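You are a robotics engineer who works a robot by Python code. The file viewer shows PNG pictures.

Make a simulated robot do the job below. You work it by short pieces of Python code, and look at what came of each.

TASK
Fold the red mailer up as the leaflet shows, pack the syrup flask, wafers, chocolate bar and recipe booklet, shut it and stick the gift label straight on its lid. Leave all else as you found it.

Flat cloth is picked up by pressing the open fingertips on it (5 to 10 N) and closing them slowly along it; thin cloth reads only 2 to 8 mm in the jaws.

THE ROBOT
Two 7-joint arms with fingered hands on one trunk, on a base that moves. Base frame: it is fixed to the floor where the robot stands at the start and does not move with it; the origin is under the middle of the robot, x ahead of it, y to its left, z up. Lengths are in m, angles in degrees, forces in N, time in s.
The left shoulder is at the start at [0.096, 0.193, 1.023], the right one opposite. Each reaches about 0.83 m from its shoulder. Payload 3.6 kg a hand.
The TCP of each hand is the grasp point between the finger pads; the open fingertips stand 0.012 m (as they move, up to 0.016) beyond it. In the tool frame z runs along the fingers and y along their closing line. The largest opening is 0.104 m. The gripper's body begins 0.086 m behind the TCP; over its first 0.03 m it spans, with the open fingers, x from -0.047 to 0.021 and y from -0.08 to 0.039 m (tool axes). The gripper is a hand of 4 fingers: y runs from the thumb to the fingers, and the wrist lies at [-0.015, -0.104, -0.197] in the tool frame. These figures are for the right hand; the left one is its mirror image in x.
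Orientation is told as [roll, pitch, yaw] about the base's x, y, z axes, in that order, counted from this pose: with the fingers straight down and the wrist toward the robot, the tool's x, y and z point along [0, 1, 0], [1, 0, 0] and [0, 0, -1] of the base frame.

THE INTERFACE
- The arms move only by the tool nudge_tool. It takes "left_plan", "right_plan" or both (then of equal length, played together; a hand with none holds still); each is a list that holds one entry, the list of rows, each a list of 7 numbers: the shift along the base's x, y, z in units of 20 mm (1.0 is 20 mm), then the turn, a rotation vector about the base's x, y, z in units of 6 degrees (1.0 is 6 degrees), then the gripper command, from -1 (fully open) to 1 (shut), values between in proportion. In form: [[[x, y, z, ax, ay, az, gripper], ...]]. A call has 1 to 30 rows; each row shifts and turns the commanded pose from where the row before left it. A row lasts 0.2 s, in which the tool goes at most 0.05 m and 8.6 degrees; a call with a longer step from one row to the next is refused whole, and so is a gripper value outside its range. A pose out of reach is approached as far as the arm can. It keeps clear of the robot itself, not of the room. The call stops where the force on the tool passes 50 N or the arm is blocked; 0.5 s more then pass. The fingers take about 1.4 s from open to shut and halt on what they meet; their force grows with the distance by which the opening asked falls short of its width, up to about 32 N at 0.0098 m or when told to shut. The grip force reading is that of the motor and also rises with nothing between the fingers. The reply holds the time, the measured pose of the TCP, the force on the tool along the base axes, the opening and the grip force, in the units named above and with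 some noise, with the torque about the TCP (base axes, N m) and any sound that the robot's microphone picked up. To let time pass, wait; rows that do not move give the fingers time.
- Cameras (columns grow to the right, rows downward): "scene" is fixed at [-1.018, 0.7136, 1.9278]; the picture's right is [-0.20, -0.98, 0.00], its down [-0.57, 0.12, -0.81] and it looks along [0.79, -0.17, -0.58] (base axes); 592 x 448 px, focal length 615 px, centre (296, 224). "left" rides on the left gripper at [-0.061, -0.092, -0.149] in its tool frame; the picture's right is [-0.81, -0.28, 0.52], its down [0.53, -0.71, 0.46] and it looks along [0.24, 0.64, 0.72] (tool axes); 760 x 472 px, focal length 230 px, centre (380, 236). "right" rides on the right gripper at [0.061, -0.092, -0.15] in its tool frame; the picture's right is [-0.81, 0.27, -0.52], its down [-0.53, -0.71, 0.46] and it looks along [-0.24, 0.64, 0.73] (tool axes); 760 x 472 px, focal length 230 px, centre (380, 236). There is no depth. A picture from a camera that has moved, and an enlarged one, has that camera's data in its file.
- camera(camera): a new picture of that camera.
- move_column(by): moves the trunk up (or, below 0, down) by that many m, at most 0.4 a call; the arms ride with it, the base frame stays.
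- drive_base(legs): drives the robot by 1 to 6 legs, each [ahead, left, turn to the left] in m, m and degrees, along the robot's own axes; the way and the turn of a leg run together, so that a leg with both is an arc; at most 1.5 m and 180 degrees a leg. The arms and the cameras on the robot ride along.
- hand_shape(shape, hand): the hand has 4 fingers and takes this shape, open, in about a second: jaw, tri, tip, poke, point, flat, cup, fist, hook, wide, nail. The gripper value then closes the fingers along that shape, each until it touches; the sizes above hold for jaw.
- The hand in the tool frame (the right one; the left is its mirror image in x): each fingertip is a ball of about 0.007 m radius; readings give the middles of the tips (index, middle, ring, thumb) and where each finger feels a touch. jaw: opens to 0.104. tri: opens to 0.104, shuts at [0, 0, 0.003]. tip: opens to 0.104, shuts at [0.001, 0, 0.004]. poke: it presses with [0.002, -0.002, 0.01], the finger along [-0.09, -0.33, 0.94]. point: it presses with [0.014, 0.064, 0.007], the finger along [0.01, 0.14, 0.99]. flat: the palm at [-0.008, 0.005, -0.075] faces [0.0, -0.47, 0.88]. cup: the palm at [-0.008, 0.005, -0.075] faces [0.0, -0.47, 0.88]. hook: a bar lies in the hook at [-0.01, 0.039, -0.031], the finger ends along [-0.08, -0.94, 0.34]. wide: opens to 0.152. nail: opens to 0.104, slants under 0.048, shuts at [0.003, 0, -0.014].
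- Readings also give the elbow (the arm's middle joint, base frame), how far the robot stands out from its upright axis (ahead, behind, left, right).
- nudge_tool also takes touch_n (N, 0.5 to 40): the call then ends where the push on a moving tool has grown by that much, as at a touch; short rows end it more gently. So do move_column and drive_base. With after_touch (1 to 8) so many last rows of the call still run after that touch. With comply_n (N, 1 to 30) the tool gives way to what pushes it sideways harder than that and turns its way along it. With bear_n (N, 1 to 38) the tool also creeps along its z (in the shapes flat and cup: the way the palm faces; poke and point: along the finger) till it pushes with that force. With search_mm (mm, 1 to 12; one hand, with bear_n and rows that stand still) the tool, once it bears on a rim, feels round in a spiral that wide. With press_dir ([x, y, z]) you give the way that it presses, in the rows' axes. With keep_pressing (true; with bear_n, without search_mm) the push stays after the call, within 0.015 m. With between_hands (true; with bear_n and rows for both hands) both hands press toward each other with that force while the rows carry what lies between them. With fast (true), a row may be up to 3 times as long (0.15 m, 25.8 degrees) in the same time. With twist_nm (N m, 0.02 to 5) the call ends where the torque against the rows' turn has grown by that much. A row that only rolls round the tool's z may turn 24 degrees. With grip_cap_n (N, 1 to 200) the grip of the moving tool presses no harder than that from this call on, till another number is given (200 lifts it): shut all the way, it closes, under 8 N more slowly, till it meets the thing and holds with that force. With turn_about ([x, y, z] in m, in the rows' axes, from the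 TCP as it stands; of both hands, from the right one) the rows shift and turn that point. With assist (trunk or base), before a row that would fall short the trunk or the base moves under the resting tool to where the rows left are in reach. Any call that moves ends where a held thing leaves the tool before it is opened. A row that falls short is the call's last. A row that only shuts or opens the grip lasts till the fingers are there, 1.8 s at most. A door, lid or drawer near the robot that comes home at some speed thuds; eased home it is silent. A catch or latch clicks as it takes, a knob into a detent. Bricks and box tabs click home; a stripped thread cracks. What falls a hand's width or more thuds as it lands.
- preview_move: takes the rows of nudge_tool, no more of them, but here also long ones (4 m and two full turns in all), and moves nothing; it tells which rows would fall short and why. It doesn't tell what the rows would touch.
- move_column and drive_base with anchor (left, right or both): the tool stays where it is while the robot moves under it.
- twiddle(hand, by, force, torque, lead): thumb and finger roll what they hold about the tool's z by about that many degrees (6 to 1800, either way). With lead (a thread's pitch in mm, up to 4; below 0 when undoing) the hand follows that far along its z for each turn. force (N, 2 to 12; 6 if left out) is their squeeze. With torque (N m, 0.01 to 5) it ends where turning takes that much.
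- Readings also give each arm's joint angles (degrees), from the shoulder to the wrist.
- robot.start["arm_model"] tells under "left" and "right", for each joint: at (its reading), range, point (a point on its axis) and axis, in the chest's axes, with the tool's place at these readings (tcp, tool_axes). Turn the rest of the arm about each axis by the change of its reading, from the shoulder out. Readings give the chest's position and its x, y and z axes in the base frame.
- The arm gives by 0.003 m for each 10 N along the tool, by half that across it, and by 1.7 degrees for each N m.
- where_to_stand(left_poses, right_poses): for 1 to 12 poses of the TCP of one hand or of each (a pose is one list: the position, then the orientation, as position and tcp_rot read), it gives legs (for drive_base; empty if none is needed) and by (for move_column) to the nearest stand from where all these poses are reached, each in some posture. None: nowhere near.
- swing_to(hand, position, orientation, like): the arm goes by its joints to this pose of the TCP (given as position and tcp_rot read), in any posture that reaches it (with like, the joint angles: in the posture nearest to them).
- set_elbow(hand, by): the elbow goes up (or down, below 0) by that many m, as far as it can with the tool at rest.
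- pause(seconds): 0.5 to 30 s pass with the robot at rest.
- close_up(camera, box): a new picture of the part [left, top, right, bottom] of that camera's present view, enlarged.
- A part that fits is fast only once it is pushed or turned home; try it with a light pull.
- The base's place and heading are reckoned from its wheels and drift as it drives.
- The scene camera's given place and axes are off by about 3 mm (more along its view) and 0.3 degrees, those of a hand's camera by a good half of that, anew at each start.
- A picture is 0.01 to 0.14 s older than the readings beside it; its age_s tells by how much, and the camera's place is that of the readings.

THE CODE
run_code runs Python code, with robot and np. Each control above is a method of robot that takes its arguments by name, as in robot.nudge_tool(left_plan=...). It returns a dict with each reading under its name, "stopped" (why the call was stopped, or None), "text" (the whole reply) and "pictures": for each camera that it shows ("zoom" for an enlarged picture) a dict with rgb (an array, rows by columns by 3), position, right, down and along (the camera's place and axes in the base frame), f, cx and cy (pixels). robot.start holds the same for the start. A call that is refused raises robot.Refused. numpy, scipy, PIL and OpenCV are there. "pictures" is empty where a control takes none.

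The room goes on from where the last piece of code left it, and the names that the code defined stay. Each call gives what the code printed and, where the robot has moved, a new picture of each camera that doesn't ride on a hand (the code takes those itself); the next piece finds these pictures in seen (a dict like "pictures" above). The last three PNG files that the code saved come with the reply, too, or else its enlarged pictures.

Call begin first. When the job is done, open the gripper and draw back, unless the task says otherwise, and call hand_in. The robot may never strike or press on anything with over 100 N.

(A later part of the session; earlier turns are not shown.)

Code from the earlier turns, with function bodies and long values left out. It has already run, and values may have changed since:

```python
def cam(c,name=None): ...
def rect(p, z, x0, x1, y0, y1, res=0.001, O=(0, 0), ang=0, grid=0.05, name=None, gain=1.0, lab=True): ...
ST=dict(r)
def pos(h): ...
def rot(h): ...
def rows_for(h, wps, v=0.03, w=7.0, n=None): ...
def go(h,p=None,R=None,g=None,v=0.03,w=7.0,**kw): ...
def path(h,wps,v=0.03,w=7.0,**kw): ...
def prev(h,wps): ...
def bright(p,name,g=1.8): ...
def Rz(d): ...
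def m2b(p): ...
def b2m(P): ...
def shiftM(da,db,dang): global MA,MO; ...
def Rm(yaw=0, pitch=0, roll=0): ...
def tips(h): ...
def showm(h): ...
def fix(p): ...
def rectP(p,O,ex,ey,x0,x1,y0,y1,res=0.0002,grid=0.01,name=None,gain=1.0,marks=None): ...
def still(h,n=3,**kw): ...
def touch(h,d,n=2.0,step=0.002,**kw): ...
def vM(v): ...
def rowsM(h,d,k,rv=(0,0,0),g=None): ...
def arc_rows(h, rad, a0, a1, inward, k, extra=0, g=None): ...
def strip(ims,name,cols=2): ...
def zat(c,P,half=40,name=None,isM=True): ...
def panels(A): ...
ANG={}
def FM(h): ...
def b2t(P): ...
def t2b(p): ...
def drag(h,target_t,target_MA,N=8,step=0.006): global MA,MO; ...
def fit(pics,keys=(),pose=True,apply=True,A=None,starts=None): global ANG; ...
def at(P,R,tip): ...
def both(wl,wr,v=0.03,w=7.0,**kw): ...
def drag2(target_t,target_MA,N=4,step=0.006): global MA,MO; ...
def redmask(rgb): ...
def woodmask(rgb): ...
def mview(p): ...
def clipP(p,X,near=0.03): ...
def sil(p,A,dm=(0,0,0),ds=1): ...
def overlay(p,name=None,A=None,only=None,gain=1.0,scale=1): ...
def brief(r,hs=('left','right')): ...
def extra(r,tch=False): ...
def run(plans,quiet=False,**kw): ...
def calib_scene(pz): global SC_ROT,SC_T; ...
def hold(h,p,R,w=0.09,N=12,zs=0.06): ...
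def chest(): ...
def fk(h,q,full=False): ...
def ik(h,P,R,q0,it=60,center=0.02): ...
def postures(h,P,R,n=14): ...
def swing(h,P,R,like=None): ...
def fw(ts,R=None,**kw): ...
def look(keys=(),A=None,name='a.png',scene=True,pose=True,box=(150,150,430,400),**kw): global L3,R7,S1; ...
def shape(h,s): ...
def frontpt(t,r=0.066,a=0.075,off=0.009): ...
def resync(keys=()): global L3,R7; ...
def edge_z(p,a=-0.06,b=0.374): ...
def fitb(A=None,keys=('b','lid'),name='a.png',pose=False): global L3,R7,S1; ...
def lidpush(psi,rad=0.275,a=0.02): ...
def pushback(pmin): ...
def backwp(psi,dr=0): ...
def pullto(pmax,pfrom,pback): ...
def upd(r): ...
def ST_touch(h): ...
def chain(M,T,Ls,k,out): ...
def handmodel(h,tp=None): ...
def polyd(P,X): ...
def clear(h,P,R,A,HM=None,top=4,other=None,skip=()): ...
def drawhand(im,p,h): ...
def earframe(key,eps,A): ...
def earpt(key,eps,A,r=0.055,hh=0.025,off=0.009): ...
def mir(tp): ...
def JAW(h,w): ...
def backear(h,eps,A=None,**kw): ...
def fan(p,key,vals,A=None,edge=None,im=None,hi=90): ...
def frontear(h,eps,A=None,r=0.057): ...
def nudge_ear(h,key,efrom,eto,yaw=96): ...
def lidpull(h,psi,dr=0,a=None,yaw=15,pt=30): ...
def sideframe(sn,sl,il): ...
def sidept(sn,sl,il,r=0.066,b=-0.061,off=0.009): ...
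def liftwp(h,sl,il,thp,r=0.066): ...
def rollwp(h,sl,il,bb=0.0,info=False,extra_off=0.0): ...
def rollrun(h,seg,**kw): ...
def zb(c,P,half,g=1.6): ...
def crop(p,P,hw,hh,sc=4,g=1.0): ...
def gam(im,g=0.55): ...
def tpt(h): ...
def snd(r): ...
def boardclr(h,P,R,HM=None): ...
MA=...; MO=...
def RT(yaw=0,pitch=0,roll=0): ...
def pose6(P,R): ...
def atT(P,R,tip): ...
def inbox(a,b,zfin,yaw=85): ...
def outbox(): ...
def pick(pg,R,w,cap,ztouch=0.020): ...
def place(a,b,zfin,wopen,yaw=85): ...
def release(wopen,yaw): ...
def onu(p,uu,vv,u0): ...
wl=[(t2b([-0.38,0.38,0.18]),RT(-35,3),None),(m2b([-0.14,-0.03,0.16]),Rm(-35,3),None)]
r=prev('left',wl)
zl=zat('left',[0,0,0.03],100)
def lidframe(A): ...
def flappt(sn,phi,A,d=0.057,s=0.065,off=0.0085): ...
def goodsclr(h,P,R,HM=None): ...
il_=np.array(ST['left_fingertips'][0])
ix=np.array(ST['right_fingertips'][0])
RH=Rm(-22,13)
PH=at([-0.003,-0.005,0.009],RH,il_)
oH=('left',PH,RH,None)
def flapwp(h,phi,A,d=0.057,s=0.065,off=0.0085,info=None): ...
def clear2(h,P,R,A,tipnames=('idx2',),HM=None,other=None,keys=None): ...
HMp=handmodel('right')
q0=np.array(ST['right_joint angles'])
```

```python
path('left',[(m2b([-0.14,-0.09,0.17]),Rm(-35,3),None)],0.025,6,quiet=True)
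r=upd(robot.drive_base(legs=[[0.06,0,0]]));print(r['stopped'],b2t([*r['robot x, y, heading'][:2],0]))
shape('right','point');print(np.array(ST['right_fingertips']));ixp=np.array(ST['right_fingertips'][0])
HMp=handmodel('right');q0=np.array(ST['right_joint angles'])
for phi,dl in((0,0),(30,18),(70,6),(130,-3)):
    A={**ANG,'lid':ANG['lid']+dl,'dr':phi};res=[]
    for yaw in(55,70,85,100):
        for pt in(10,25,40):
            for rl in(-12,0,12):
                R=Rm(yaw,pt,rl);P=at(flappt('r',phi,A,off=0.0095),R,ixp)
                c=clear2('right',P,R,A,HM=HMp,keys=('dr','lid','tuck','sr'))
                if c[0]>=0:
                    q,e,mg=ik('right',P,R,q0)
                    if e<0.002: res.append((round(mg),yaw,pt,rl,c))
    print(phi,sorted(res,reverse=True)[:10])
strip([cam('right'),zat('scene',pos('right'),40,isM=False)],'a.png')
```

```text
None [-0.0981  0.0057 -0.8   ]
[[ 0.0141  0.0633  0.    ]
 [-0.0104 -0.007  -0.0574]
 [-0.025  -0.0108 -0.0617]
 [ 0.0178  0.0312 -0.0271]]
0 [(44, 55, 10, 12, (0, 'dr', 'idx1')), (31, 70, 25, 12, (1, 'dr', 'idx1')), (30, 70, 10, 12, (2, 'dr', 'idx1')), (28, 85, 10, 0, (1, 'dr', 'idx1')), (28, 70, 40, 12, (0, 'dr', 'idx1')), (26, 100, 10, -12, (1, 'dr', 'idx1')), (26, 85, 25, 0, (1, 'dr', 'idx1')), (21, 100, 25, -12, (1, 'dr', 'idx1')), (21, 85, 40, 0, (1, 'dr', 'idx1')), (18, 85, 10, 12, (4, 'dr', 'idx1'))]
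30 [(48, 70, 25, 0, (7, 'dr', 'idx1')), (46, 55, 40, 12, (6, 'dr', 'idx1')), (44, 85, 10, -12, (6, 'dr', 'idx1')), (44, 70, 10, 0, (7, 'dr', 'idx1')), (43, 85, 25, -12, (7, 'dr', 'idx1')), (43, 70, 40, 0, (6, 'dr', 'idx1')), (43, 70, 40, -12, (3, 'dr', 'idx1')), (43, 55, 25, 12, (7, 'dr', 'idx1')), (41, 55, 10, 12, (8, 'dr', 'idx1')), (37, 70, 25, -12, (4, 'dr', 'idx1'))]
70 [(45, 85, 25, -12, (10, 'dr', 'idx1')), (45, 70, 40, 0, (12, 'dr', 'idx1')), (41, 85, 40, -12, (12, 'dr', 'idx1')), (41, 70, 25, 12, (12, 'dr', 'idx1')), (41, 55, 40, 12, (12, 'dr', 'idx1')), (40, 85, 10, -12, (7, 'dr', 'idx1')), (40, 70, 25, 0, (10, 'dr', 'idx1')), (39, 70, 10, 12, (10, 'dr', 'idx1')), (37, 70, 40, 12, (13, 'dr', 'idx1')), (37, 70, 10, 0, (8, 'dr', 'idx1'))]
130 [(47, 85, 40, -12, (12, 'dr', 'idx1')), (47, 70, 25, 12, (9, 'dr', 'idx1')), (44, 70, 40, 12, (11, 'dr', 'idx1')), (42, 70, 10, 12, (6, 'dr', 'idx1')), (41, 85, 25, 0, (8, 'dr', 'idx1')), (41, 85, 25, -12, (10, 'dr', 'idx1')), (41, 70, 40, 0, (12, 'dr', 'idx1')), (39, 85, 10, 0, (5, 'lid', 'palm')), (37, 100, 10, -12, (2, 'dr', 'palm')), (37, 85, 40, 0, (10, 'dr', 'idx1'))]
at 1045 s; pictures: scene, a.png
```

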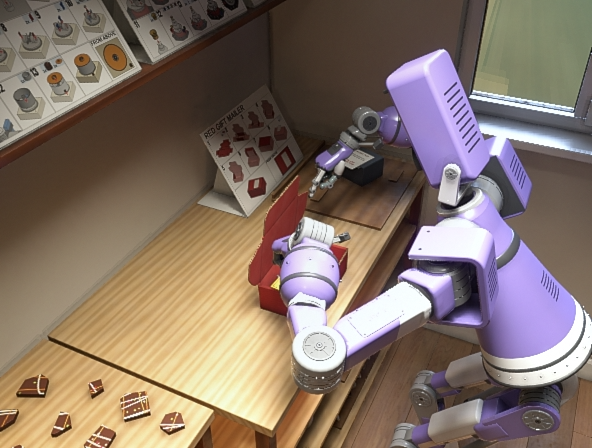

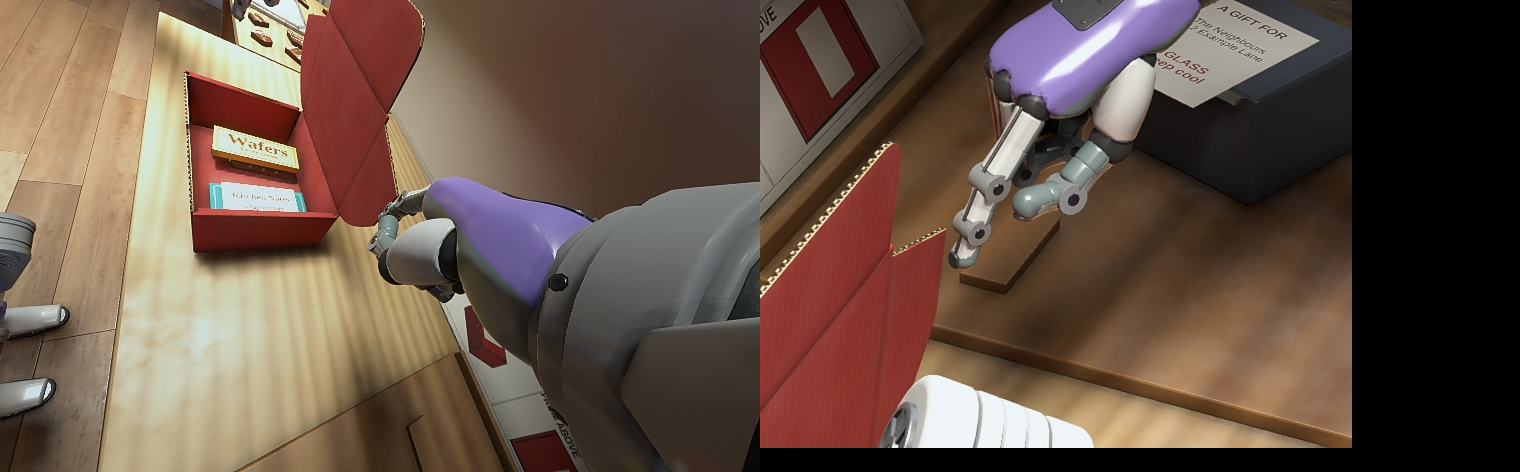

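```python
look(keys=('b','lid'),name='b.png')
for yaw,pt,rl in((-15,8,0),(-18,8,6),(-18,8,-6),(-22,5,0),(-22,5,-6)):
    RH=Rm(yaw,pt,rl);PH=at([-0.001,-0.002,0.009],RH,il_);print(yaw,pt,rl,clear('left',PH,RH,ANG,top=3,skip=('base',)),goodsclr('left',PH,RH),round(ik('left',PH+[0,0,0.1],RH,np.array(ST['left_joint angles']))[2]),(Rz(-MA)@RH@np.array([0.09,-0.33,0.94])).round(2))
```

```text
fit [ 0.0005  0.0009 -0.4034] {'b': np.float64(86.9), 'lid': np.float64(10.3)} -0.662
T [-0.0982  0.4743 -0.    ] 1.6
-15 8 0 [(2, 'table', 'idx2'), (11, 'f', 'thenar'), (39, 'lid', 'palm')] [(5, 'wafers', 'mid1'), (6, 'choc', 'idx2')] 14 [-0.14 -0.17 -0.98]
-18 8 6 [(2, 'table', 'idx2'), (10, 'f', 'thenar'), (40, 'lid', 'palm')] [(8, 'wafers', 'ring0'), (5, 'choc', 'idx1')] 15 [-0.24 -0.13 -0.96]
-18 8 -6 [(2, 'table', 'idx2'), (13, 'f', 'thenar'), (35, 'lid', 'palm')] [(1, 'wafers', 'mid1'), (7, 'choc', 'idx2')] 14 [-0.05 -0.19 -0.98]
-22 5 0 [(2, 'table', 'idx2'), (15, 'f', 'thenar'), (32, 'lid', 'palm')] [(4, 'wafers', 'ring0'), (5, 'choc', 'idx1')] 16 [-0.18 -0.2  -0.97]
-22 5 -6 [(2, 'table', 'idx2'), (17, 'f', 'thenar'), (29, 'lid', 'palm')] [(1, 'wafers', 'ring0'), (6, 'choc', 'idx2')] 16 [-0.08 -0.23 -0.97]
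at 1045 s; pictures: b.png
```

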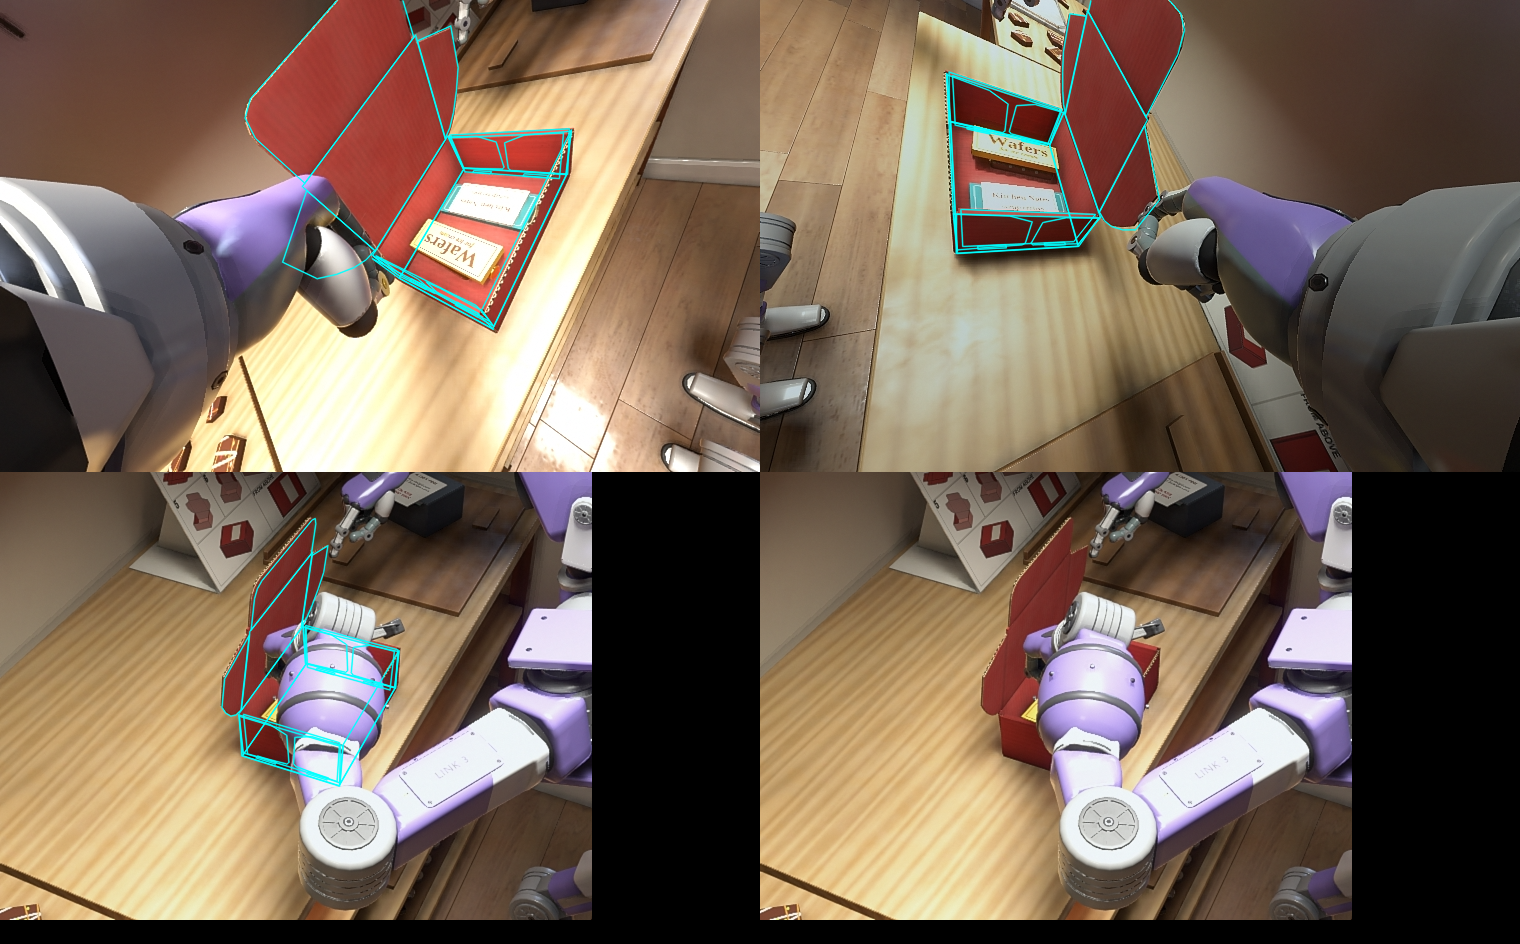

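```python
RH=Rm(-17,9,3);PH=at([-0.002,-0.002,0.009],RH,il_)
wl=[(PH+vM([-0.05,-0.02,0.125]),Rm(-25,5),None),(PH+vM([0,0,0.10]),RH,None),(PH+vM([0,0,0.05]),RH,None)]
r=prev('left',wl+[(PH,RH,None)])
path('left',wl,0.02,5,quiet=True)
r=path('left',[(PH+vM([0,0,0.006]),RH,None)],0.004,touch_n=2.5,quiet=True)
r=touch('left',[0,0,-0.012],2.5,step=0.001,quiet=True);print(tpt('left'))
tp_=tpt('left')
if tp_ and tp_[0] is not None and tp_[0][2]<0.007 and all(t is None for t in tp_[1:]):
    r=still('left',8,bear_n=22,keep_pressing=True,press_dir=[0,0,-1]);print(tpt('left'))
oH=('left',pos('left'),rot('left'),None)
def lidin(psi,s=0.13,a=0.075,off=0.0085):
    A={**ANG,'lid':180-psi-ANG['b']};O,e,n=lidframe(A);return O+s*e-off*n+np.array([a,0,0]),A
R=Rm(48,30,0);wr=[]
for psi,off in((83,0.05),(83,0.015),(90,0.0085),(97,0.0085),(104,0.0085)):
    p,A=lidin(psi,off=off);wr.append((at(p,R,ixp),R,None));print(p.round(3),clear('right',wr[-1][0],R,A,other=oH))
showm('right');r=prev('right',wr)
```

```text
every row is in reach
left fingertips at the last pose, as now bent (base frame): [[0.203, 0.437, 0.81], [0.189, 0.435, 0.859], [0.175, 0.445, 0.867], [0.199, 0.425, 0.852]]
t=1052.5 stopped=stopped in row 8 (left hand): the force on the tool changed by as much as was asked; the commanded pose now lies on the row's line, as far along as the tool got
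 left M=[-0.0048 -0.0035  0.0141] rpy=[3.3, -9.1, 37.9] FM=[ 0.3 -0.5 -0.1] w=0.0 gf=0.2
 left_touch: [[-0.0055, 0.0033, 0.011], -, -, -] | stopped in row 8 (left hand): the force on the tool changed by as much as was asked; the commanded pose now lies on the row's line, as far along as the tool got
[array([ 0.0013, -0.0001,  0.0035]), None, None, None]
t=1054.6 stopped=None
 left M=[-0.005  -0.      0.0126] rpy=[3.1, -9.9, 38.1] FM=[-2.6  1.6 18.3] w=0.0 gf=0.2
 left_touch: [[-0.0047, 0.0009, 0.0088], -, -, -]
[array([-0.0002,  0.0011,  0.0038]), None, None, None]
[0.075 0.015 0.202] [(41, 'lid', 'idx2'), (45, 'tuck', 'idx2'), (50, 'dr', 'idx2'), (100, 'OTHER palm', 'idx2')]
[0.075 0.05  0.207] [(6, 'lid', 'idx2'), (13, 'tuck', 'idx1'), (20, 'dr', 'ring0'), (113, 'OTHER palm', 'idx2')]
[0.075 0.072 0.209] [(0, 'lid', 'idx2'), (9, 'tuck', 'idx1'), (14, 'dr', 'ring0'), (118, 'ir', 'th1')]
[0.075 0.088 0.209] [(0, 'lid', 'idx2'), (10, 'tuck', 'idx1'), (15, 'dr', 'ring0'), (118, 'ir', 'th1')]
[0.075 0.104 0.208] [(0, 'lid', 'idx2'), (11, 'tuck', 'idx2'), (15, 'dr', 'ring0'), (116, 'ir', 'th1')]
right M pos [0.2404 0.029  0.1698] tips
 [[0.1832 0.059  0.1756]
 [0.2565 0.0291 0.2263]
 [0.2691 0.0376 0.2302]
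 [0.2071 0.034  0.1996]]
every row is in reach
right fingertips at the last pose, as now bent (base frame): [[0.326, 0.481, 1.008], [0.369, 0.399, 1.022], [0.385, 0.398, 1.025], [0.331, 0.44, 1.015]]
at 1055 s; pictures: scene
```

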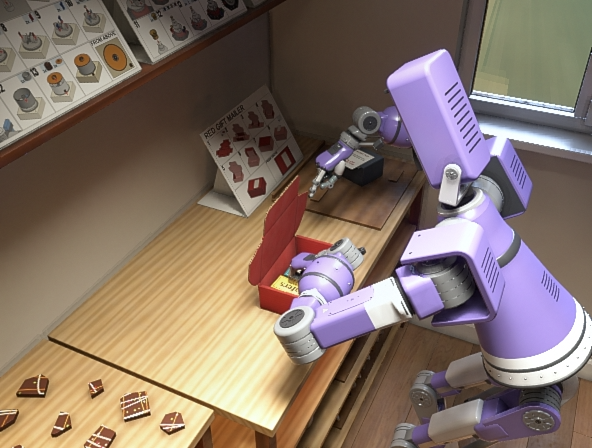

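```python
run({'right':rowsM('right',[0.005,-0.04,0.01],3)},quiet=True)
path('right',wr[:2],0.02,5,quiet=True)
r=path('right',wr[2:],0.005,4);still('right',2)
path('right',[wr[1],(at([0.16,0.0,0.19],R,ixp),R,None)],0.012,4,quiet=True)
R0=Rm(78,25,8)
path('right',[(at([0.215,0.03,0.16],R0,ixp),R0,None)],0.02,5,quiet=True);still('right',2,quiet=True)
look(keys=('b','lid'),A={'lid':-3})
```

```text
t=1062.4 stopped=None
 right M=[0.1263 0.0802 0.1742] rpy=[0.2, -30.1, 102.8] FM=[-0.9 -1.   0.2] w=0.0 gf=0.0
 left_touch: [[-0.0056, 0.0033, 0.0115], -, -, -] | right_touch: [[0.0095, 0.0704, 0.0048], -, -, -]
t=1063.3 stopped=None
 right M=[0.1265 0.0801 0.1741] rpy=[0.2, -30.1, 102.8] FM=[ 0.  -1.8  0.5] w=0.0 gf=0.1
 left_touch: [[-0.0049, 0.0008, 0.0107], -, -, -] | right_touch: [[0.0095, 0.0707, 0.0046], -, -, -]
fit [-0.0006 -0.0013  0.2475] {'b': np.float64(87.3), 'lid': np.float64(-3.3)} -0.762
T [-0.0988  0.473  -0.    ] 1.8
at 1070 s; pictures: scene, a.png
```

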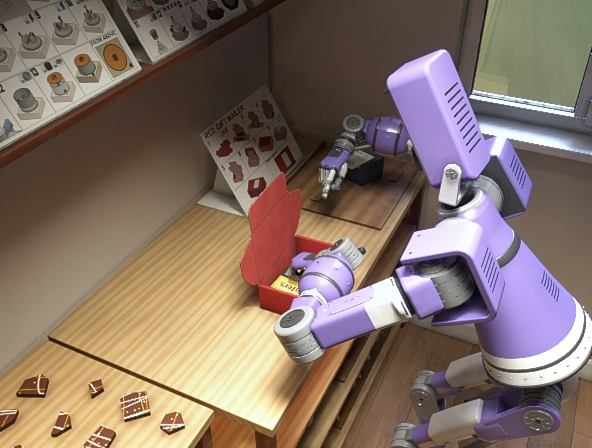

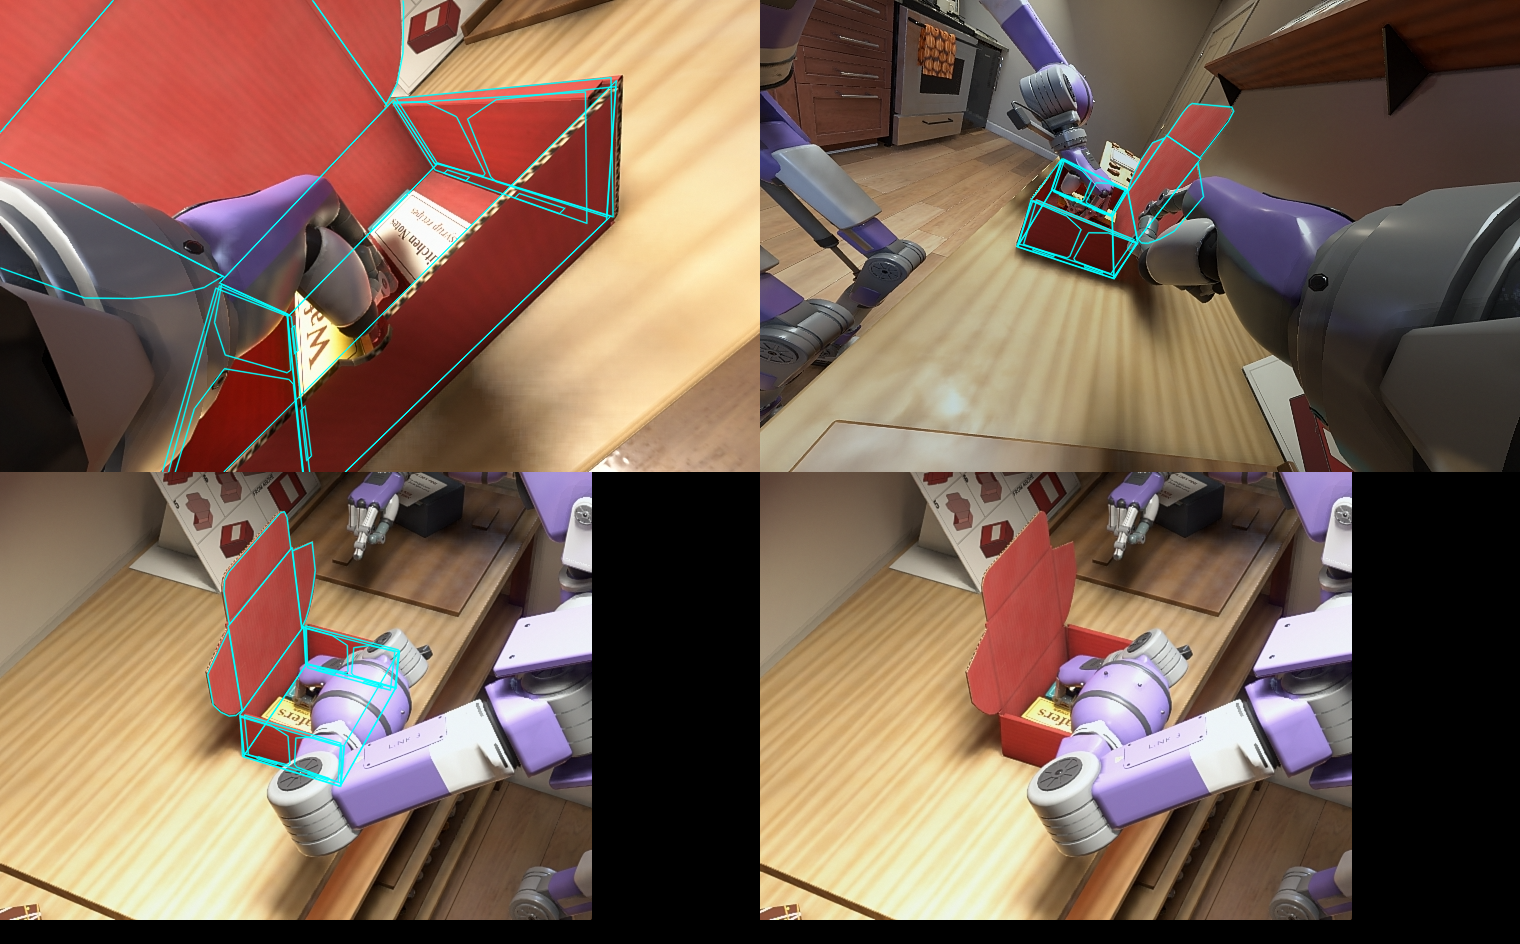

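```python
def flapwp(h,phi,A,d=0.057,s=0.065,off=0.009,info=None):
    sg=1 if h=='right' else -1;R=Rm(sg*np.interp(phi,[0,50],[78,74]),np.interp(phi,[0,50],[25,32]),sg*np.interp(phi,[0,50],[8,4]))
    P=at(flappt(h[0],phi,A,d,s,off),R,np.array(ST[h+'_fingertips'][0]))
    if info is not None: print(phi,b2m(P).round(3),clear(h,P,R,{**A,'d'+h[0]:phi},top=4,other=info))
    return (P,R,None)
L0=ANG['lid']
pre=[flapwp('right',0,ANG,d=0.105,off=0.02),flapwp('right',0,ANG,d=0.057,off=0.018)]
seg=[flapwp('right',phi,{**ANG,'lid':L0+dl}) for phi,dl in((0,0),(4,7),(12,13),(24,18),(34,20))]
r=prev('right',pre+seg)
path('right',pre,0.012,4,quiet=True)
path('right',seg,0.004,3,quiet=True);r=still('right',4);print(tpt('right'))
look(keys=('lid','dr'),A={'lid':L0+20,'dr':34},pose=False)
```

```text
every row is in reach
right fingertips at the last pose, as now bent (base frame): [[0.358, 0.381, 0.936], [0.437, 0.332, 0.949], [0.452, 0.338, 0.951], [0.383, 0.347, 0.944]]
t=1078.2 stopped=None
 right M=[0.2148 0.0406 0.104 ] rpy=[5.2, -29.8, 129.9] FM=[ 2.   2.  -0.2] w=0.096 gf=0.0
 left_touch: [[-0.007, -0.0072, 0.0076], -, -, -] | right_touch: [[0.0189, 0.0678, 0.0056], -, -, -]
[array([0.1511, 0.0378, 0.1343]), None, None, None]
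fit [0 0 0] {'lid': np.float64(17.1), 'dr': np.float64(28.5)} -0.725
T [-0.0988  0.473  -0.    ] 1.8
at 1078 s; pictures: scene, a.png
```

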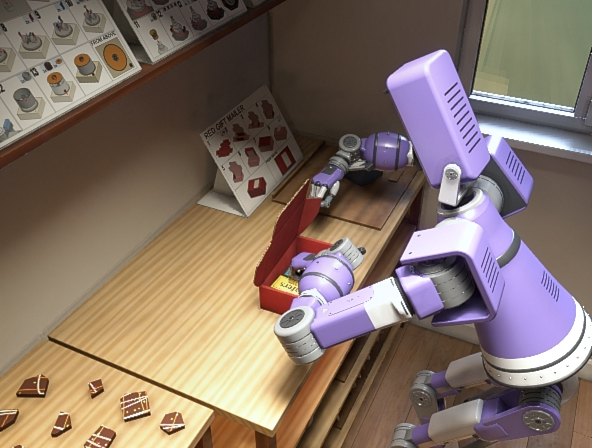

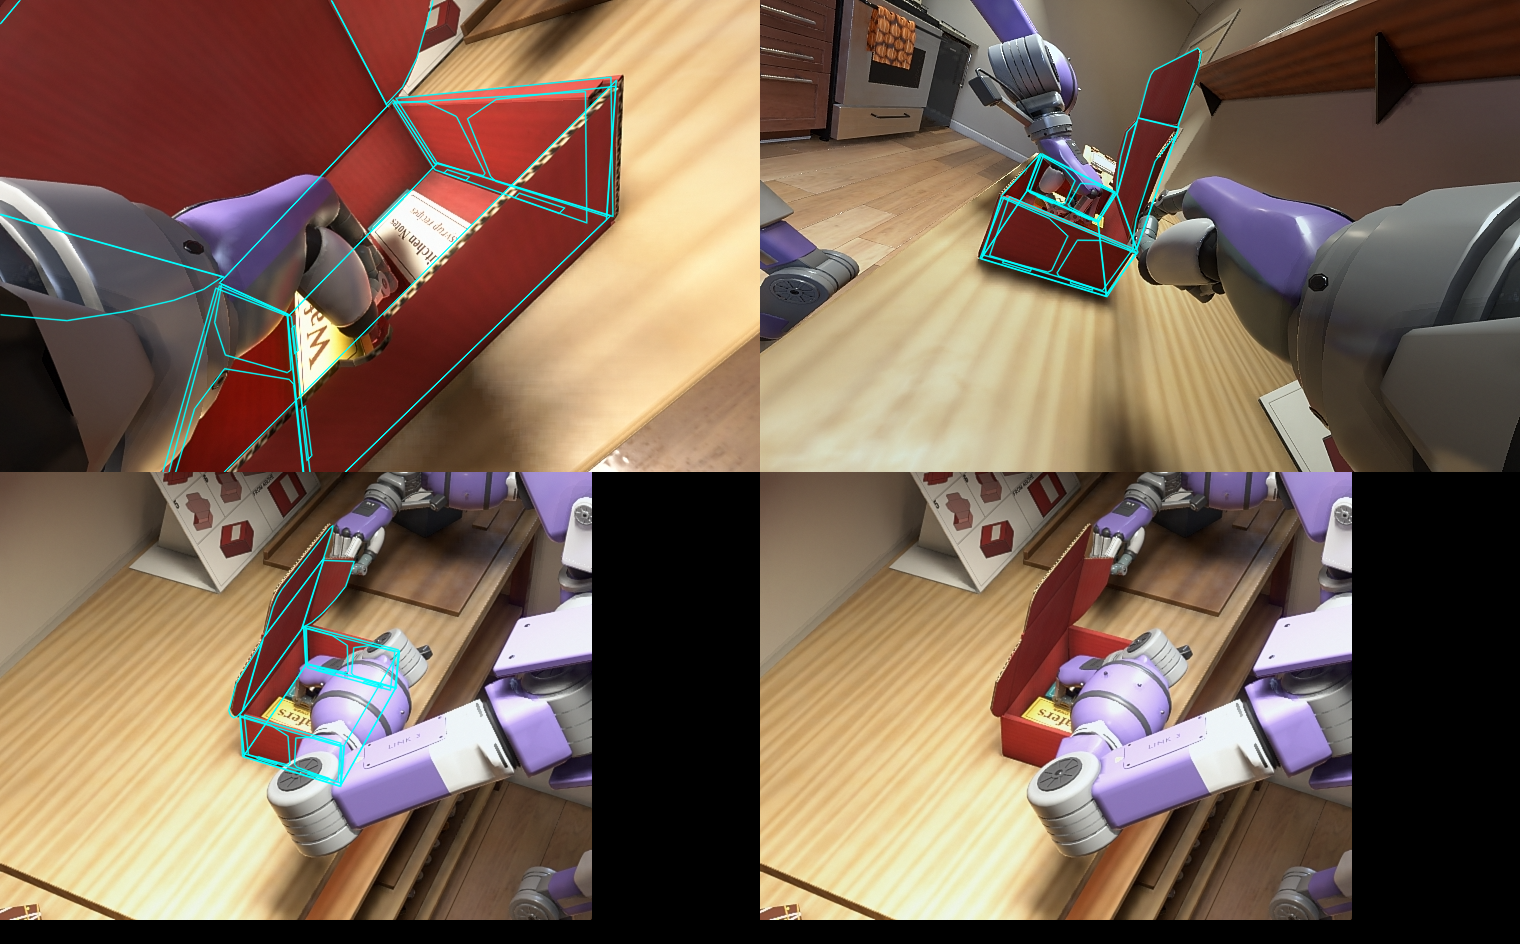

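```python
seg=[flapwp('right',phi,{**ANG,'lid':L0+dl}) for phi,dl in((45,19),(56,17),(68,14),(80,11),(92,9))]
path('right',seg,0.004,3,quiet=True);r=still('right',4);print(tpt('right'))
look(keys=('lid','dr'),A={'lid':L0+10,'dr':90},pose=False)
```

```text
t=1083.0 stopped=None
 right M=[0.1668 0.0203 0.1076] rpy=[3.8, -31.9, 129.7] FM=[ 2.2 -0.8  0. ] w=0.096 gf=0.0
 left_touch: [[-0.007, -0.0071, 0.0067], -, -, -] | right_touch: [[0.0191, 0.0673, 0.005], -, -, -]
[array([0.1047, 0.0172, 0.14  ]), None, None, None]
fit [0 0 0] {'lid': np.float64(7.7), 'dr': np.float64(91.2)} -0.787
T [-0.0988  0.473  -0.    ] 1.8
at 1083 s; pictures: scene, a.png
```

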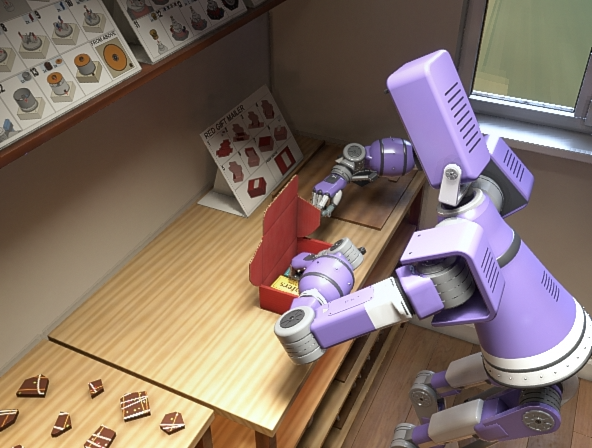

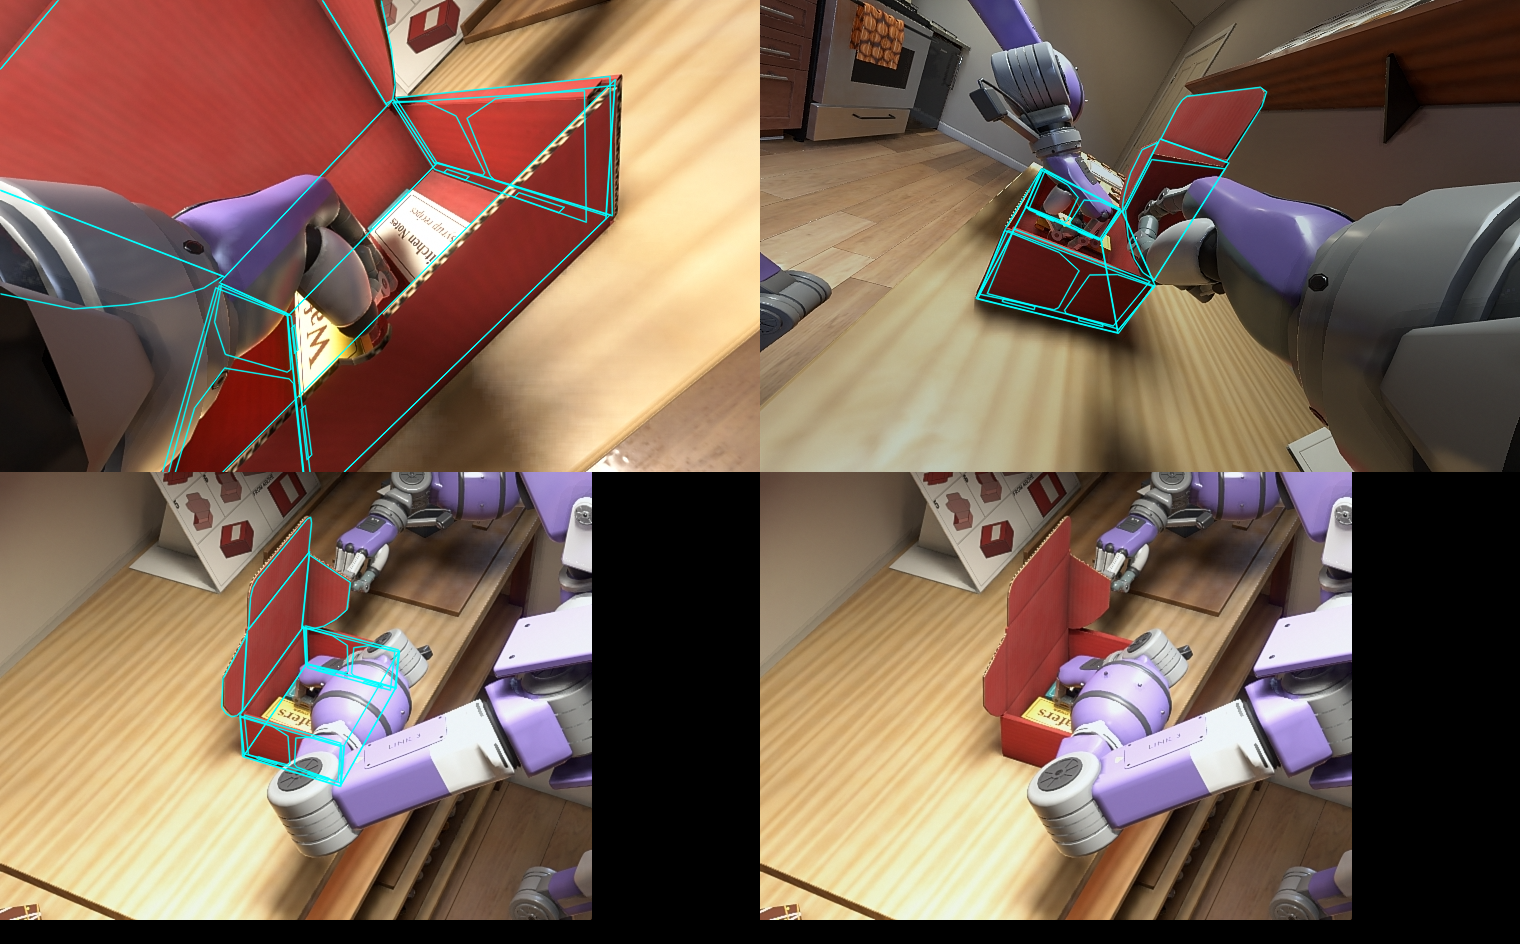

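```python
def overfold(h,pmax,L0,start=92):
    dlf=lambda p:np.interp(p,[60,92,105,120,135],[12,9,5,0,-4])
    ph=list(np.arange(start+8,pmax,8))+[pmax]
    path(h,[flapwp(h,p,{**ANG,'lid':L0+dlf(p)}) for p in ph],0.004,3,quiet=True);r=still(h,5);print(tpt(h))
    look(keys=('lid','d'+h[0]),A={'lid':L0+dlf(pmax),'d'+h[0]:pmax},pose=False,name='b.png')
    Ln=ANG['lid']
    path(h,[flapwp(h,p,{**ANG,'lid':Ln}) for p in np.arange(pmax-10,64,-10)]+[flapwp(h,66,{**ANG,'lid':Ln},off=0.02)],0.005,3,quiet=True);r=still(h,5)
    look(keys=('lid','d'+h[0]),A={'d'+h[0]:pmax-38},pose=False)
overfold('right',120,L0)
```

```text
t=1086.7 stopped=None
 right M=[0.1407 0.0315 0.117 ] rpy=[4.0, -32.5, 129.2] FM=[ 1.4 -0.5  1.2] w=0.0 gf=0.0
 left_touch: [[-0.0072, -0.0063, 0.0082], -, -, -] | right_touch: [[0.0097, 0.0697, 0.0055], -, -, -]
[array([0.0789, 0.0386, 0.1504]), None, None, None]
fit [0 0 0] {'lid': np.float64(0.7), 'dr': np.float64(126.5)} -0.787
T [-0.0988  0.473  -0.    ] 1.8
t=1092.4 stopped=None
 right M=[0.2043 0.0389 0.1123] rpy=[4.0, -31.9, 128.7] FM=[0.8 0.7 0.4] w=0.096 gf=0.0
 left_touch: [[-0.0072, -0.0059, 0.0081], -, -, -]
fit [0 0 0] {'lid': np.float64(4.2), 'dr': np.float64(88.8)} -0.788
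T [-0.0988  0.473  -0.    ] 1.8
at 1092 s; pictures: scene, b.png, a.png
```

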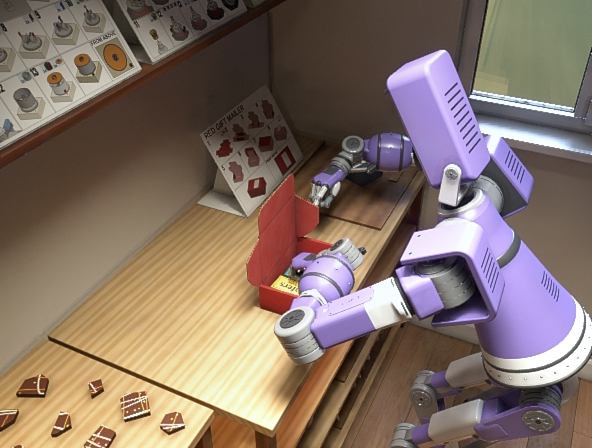

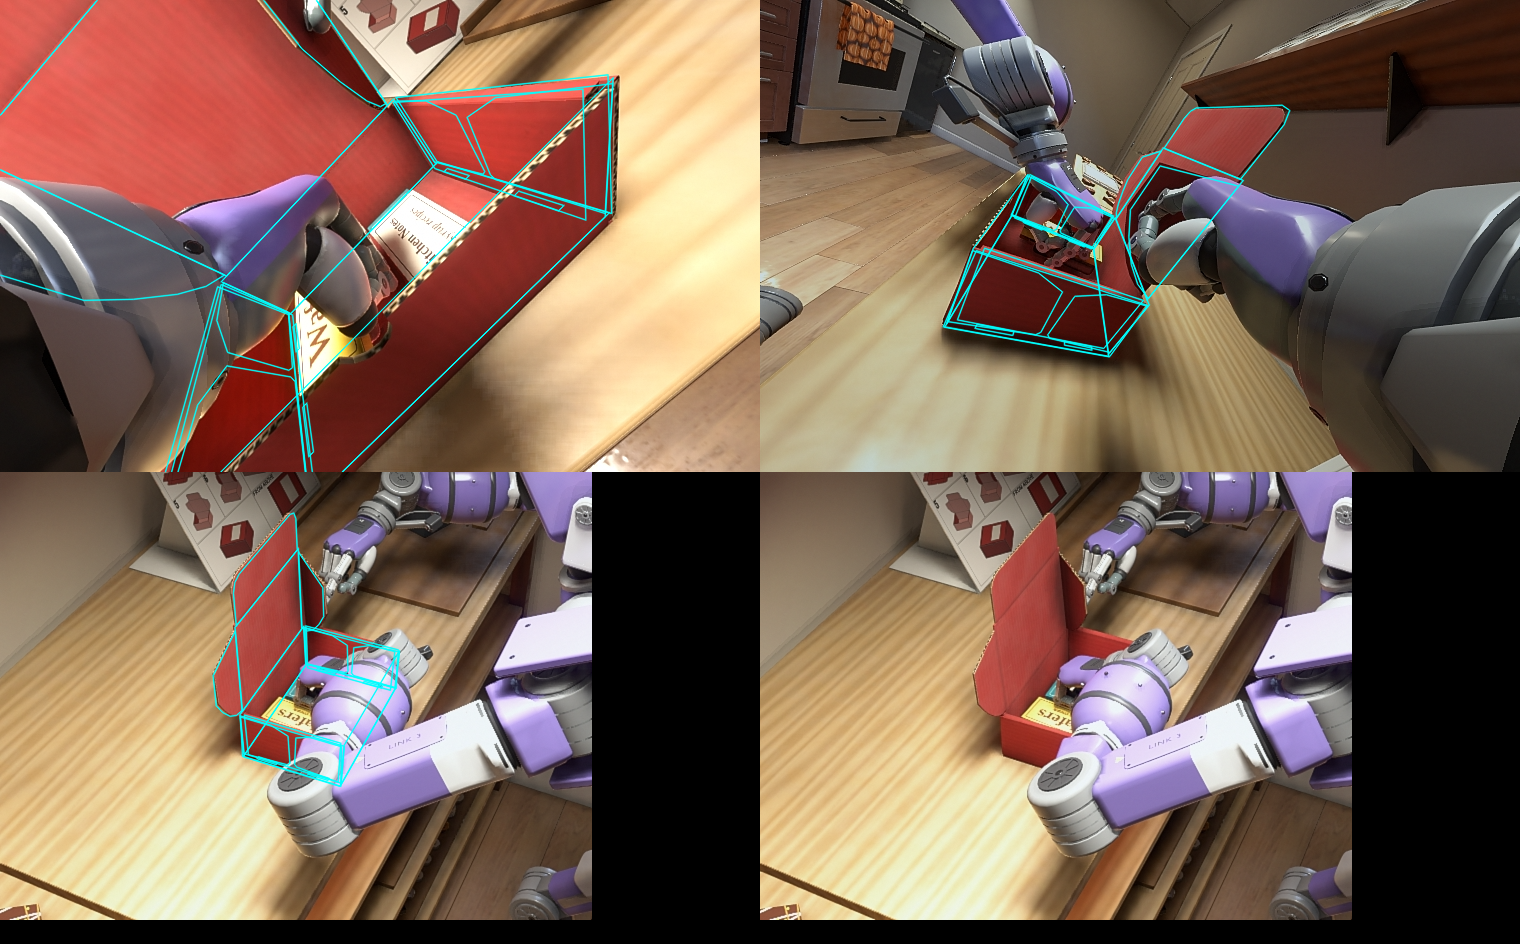

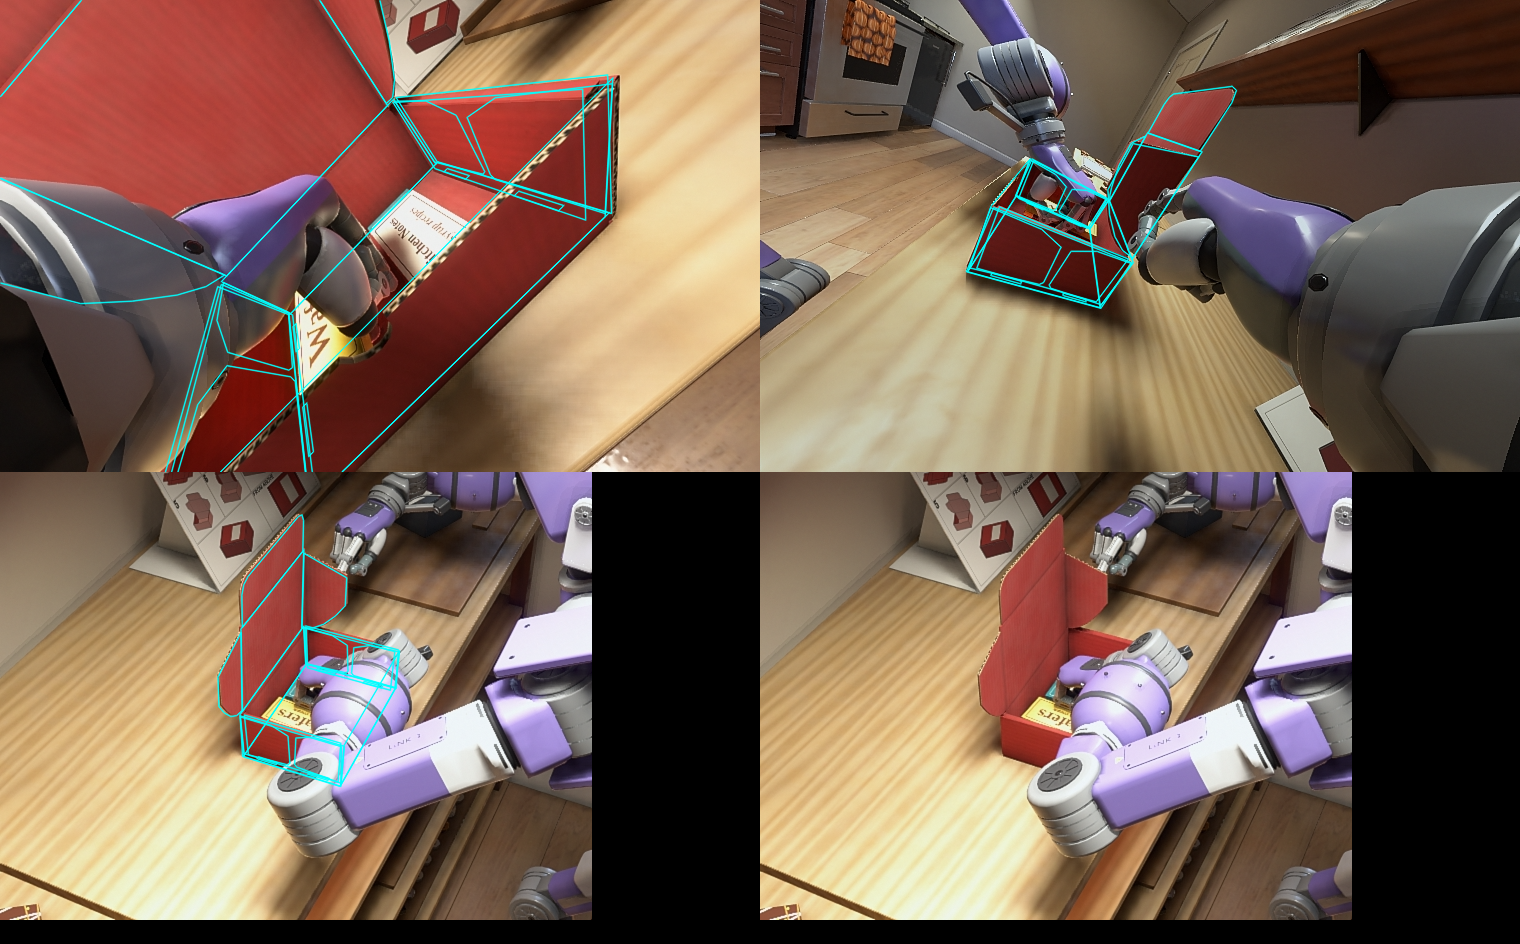

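```python
path('right',[(at([0.19,-0.03,0.17],rot('right'),ixp),None,None),(m2b([0.20,-0.06,0.17]),Rm(55,12),None)],0.02,5,quiet=True)
r=run({'left':rowsM('left',[0,0,0.012],6)+rowsM('left',[0,0,0.10],5)},quiet=True)
wl=[(m2b([-0.10,-0.04,0.15]),Rm(-40,8),None),(m2b([-0.25,-0.03,0.15]),Rm(-65,18),None)]
r=prev('left',wl);path('left',wl,0.02,5,quiet=True)
shape('left','point');shape('right','poke');ix=np.array(ST['right_fingertips'][0]);ilp=np.array(ST['left_fingertips'][0])
look(keys=('b','lid','dr'),name='b.png')
RH=Rm(17,9,-3);PH=at([-0.003,-0.002,0.009],RH,ix)
wr=[(PH+vM([0.09,-0.05,0.135]),Rm(35,5),None),(PH+vM([0.0,-0.01,0.115]),Rm(20,5),None),(PH+vM([0,0,0.09]),RH,None),(PH+vM([0,0,0.05]),RH,None)]
for w_ in wr+[(PH,RH,None)]: print(clear('right',w_[0],w_[1],ANG,top=3),goodsclr('right',w_[0],w_[1]))
r=prev('right',wr+[(PH,RH,None)])
```

```text
every row is in reach
left fingertips at the last pose, as now bent (base frame): [[-0.017, 0.554, 0.947], [-0.034, 0.568, 0.993], [-0.036, 0.586, 1.0], [-0.034, 0.554, 0.988]]
fit [ 0.0032 -0.0011  0.6525] {'b': np.float64(87.5), 'lid': np.float64(3.9), 'dr': np.float64(88.9)} -0.755
T [-0.0955  0.472  -0.    ] 2.5
[(20, 'dr', 'ring0'), (60, 'ir', 'idx2'), (61, 'f', 'idx2')] [(148, 'wafers', 'idx2'), (119, 'choc', 'idx2')]
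[(40, 'lid', 'palm'), (43, 'tuck', 'palm'), (69, 'dr', 'palm')] [(82, 'wafers', 'idx2'), (100, 'choc', 'idx2')]
[(39, 'lid', 'palm'), (52, 'tuck', 'palm'), (57, 'f', 'thenar')] [(57, 'wafers', 'idx2'), (75, 'choc', 'idx2')]
[(22, 'f', 'thenar'), (40, 'lid', 'palm'), (49, 'base', 'idx2')] [(21, 'wafers', 'idx2'), (37, 'choc', 'idx2')]
[(-1, 'base', 'idx2'), (2, 'table', 'idx2'), (10, 'f', 'thenar')] [(4, 'wafers', 'idx1'), (10, 'choc', 'idx2')]
every row is in reach
right fingertips at the last pose, as now bent (base frame): [[0.202, 0.435, 0.809], [0.207, 0.423, 0.858], [0.22, 0.413, 0.867], [0.193, 0.428, 0.852]]
at 1106 s; pictures: scene, b.png
```

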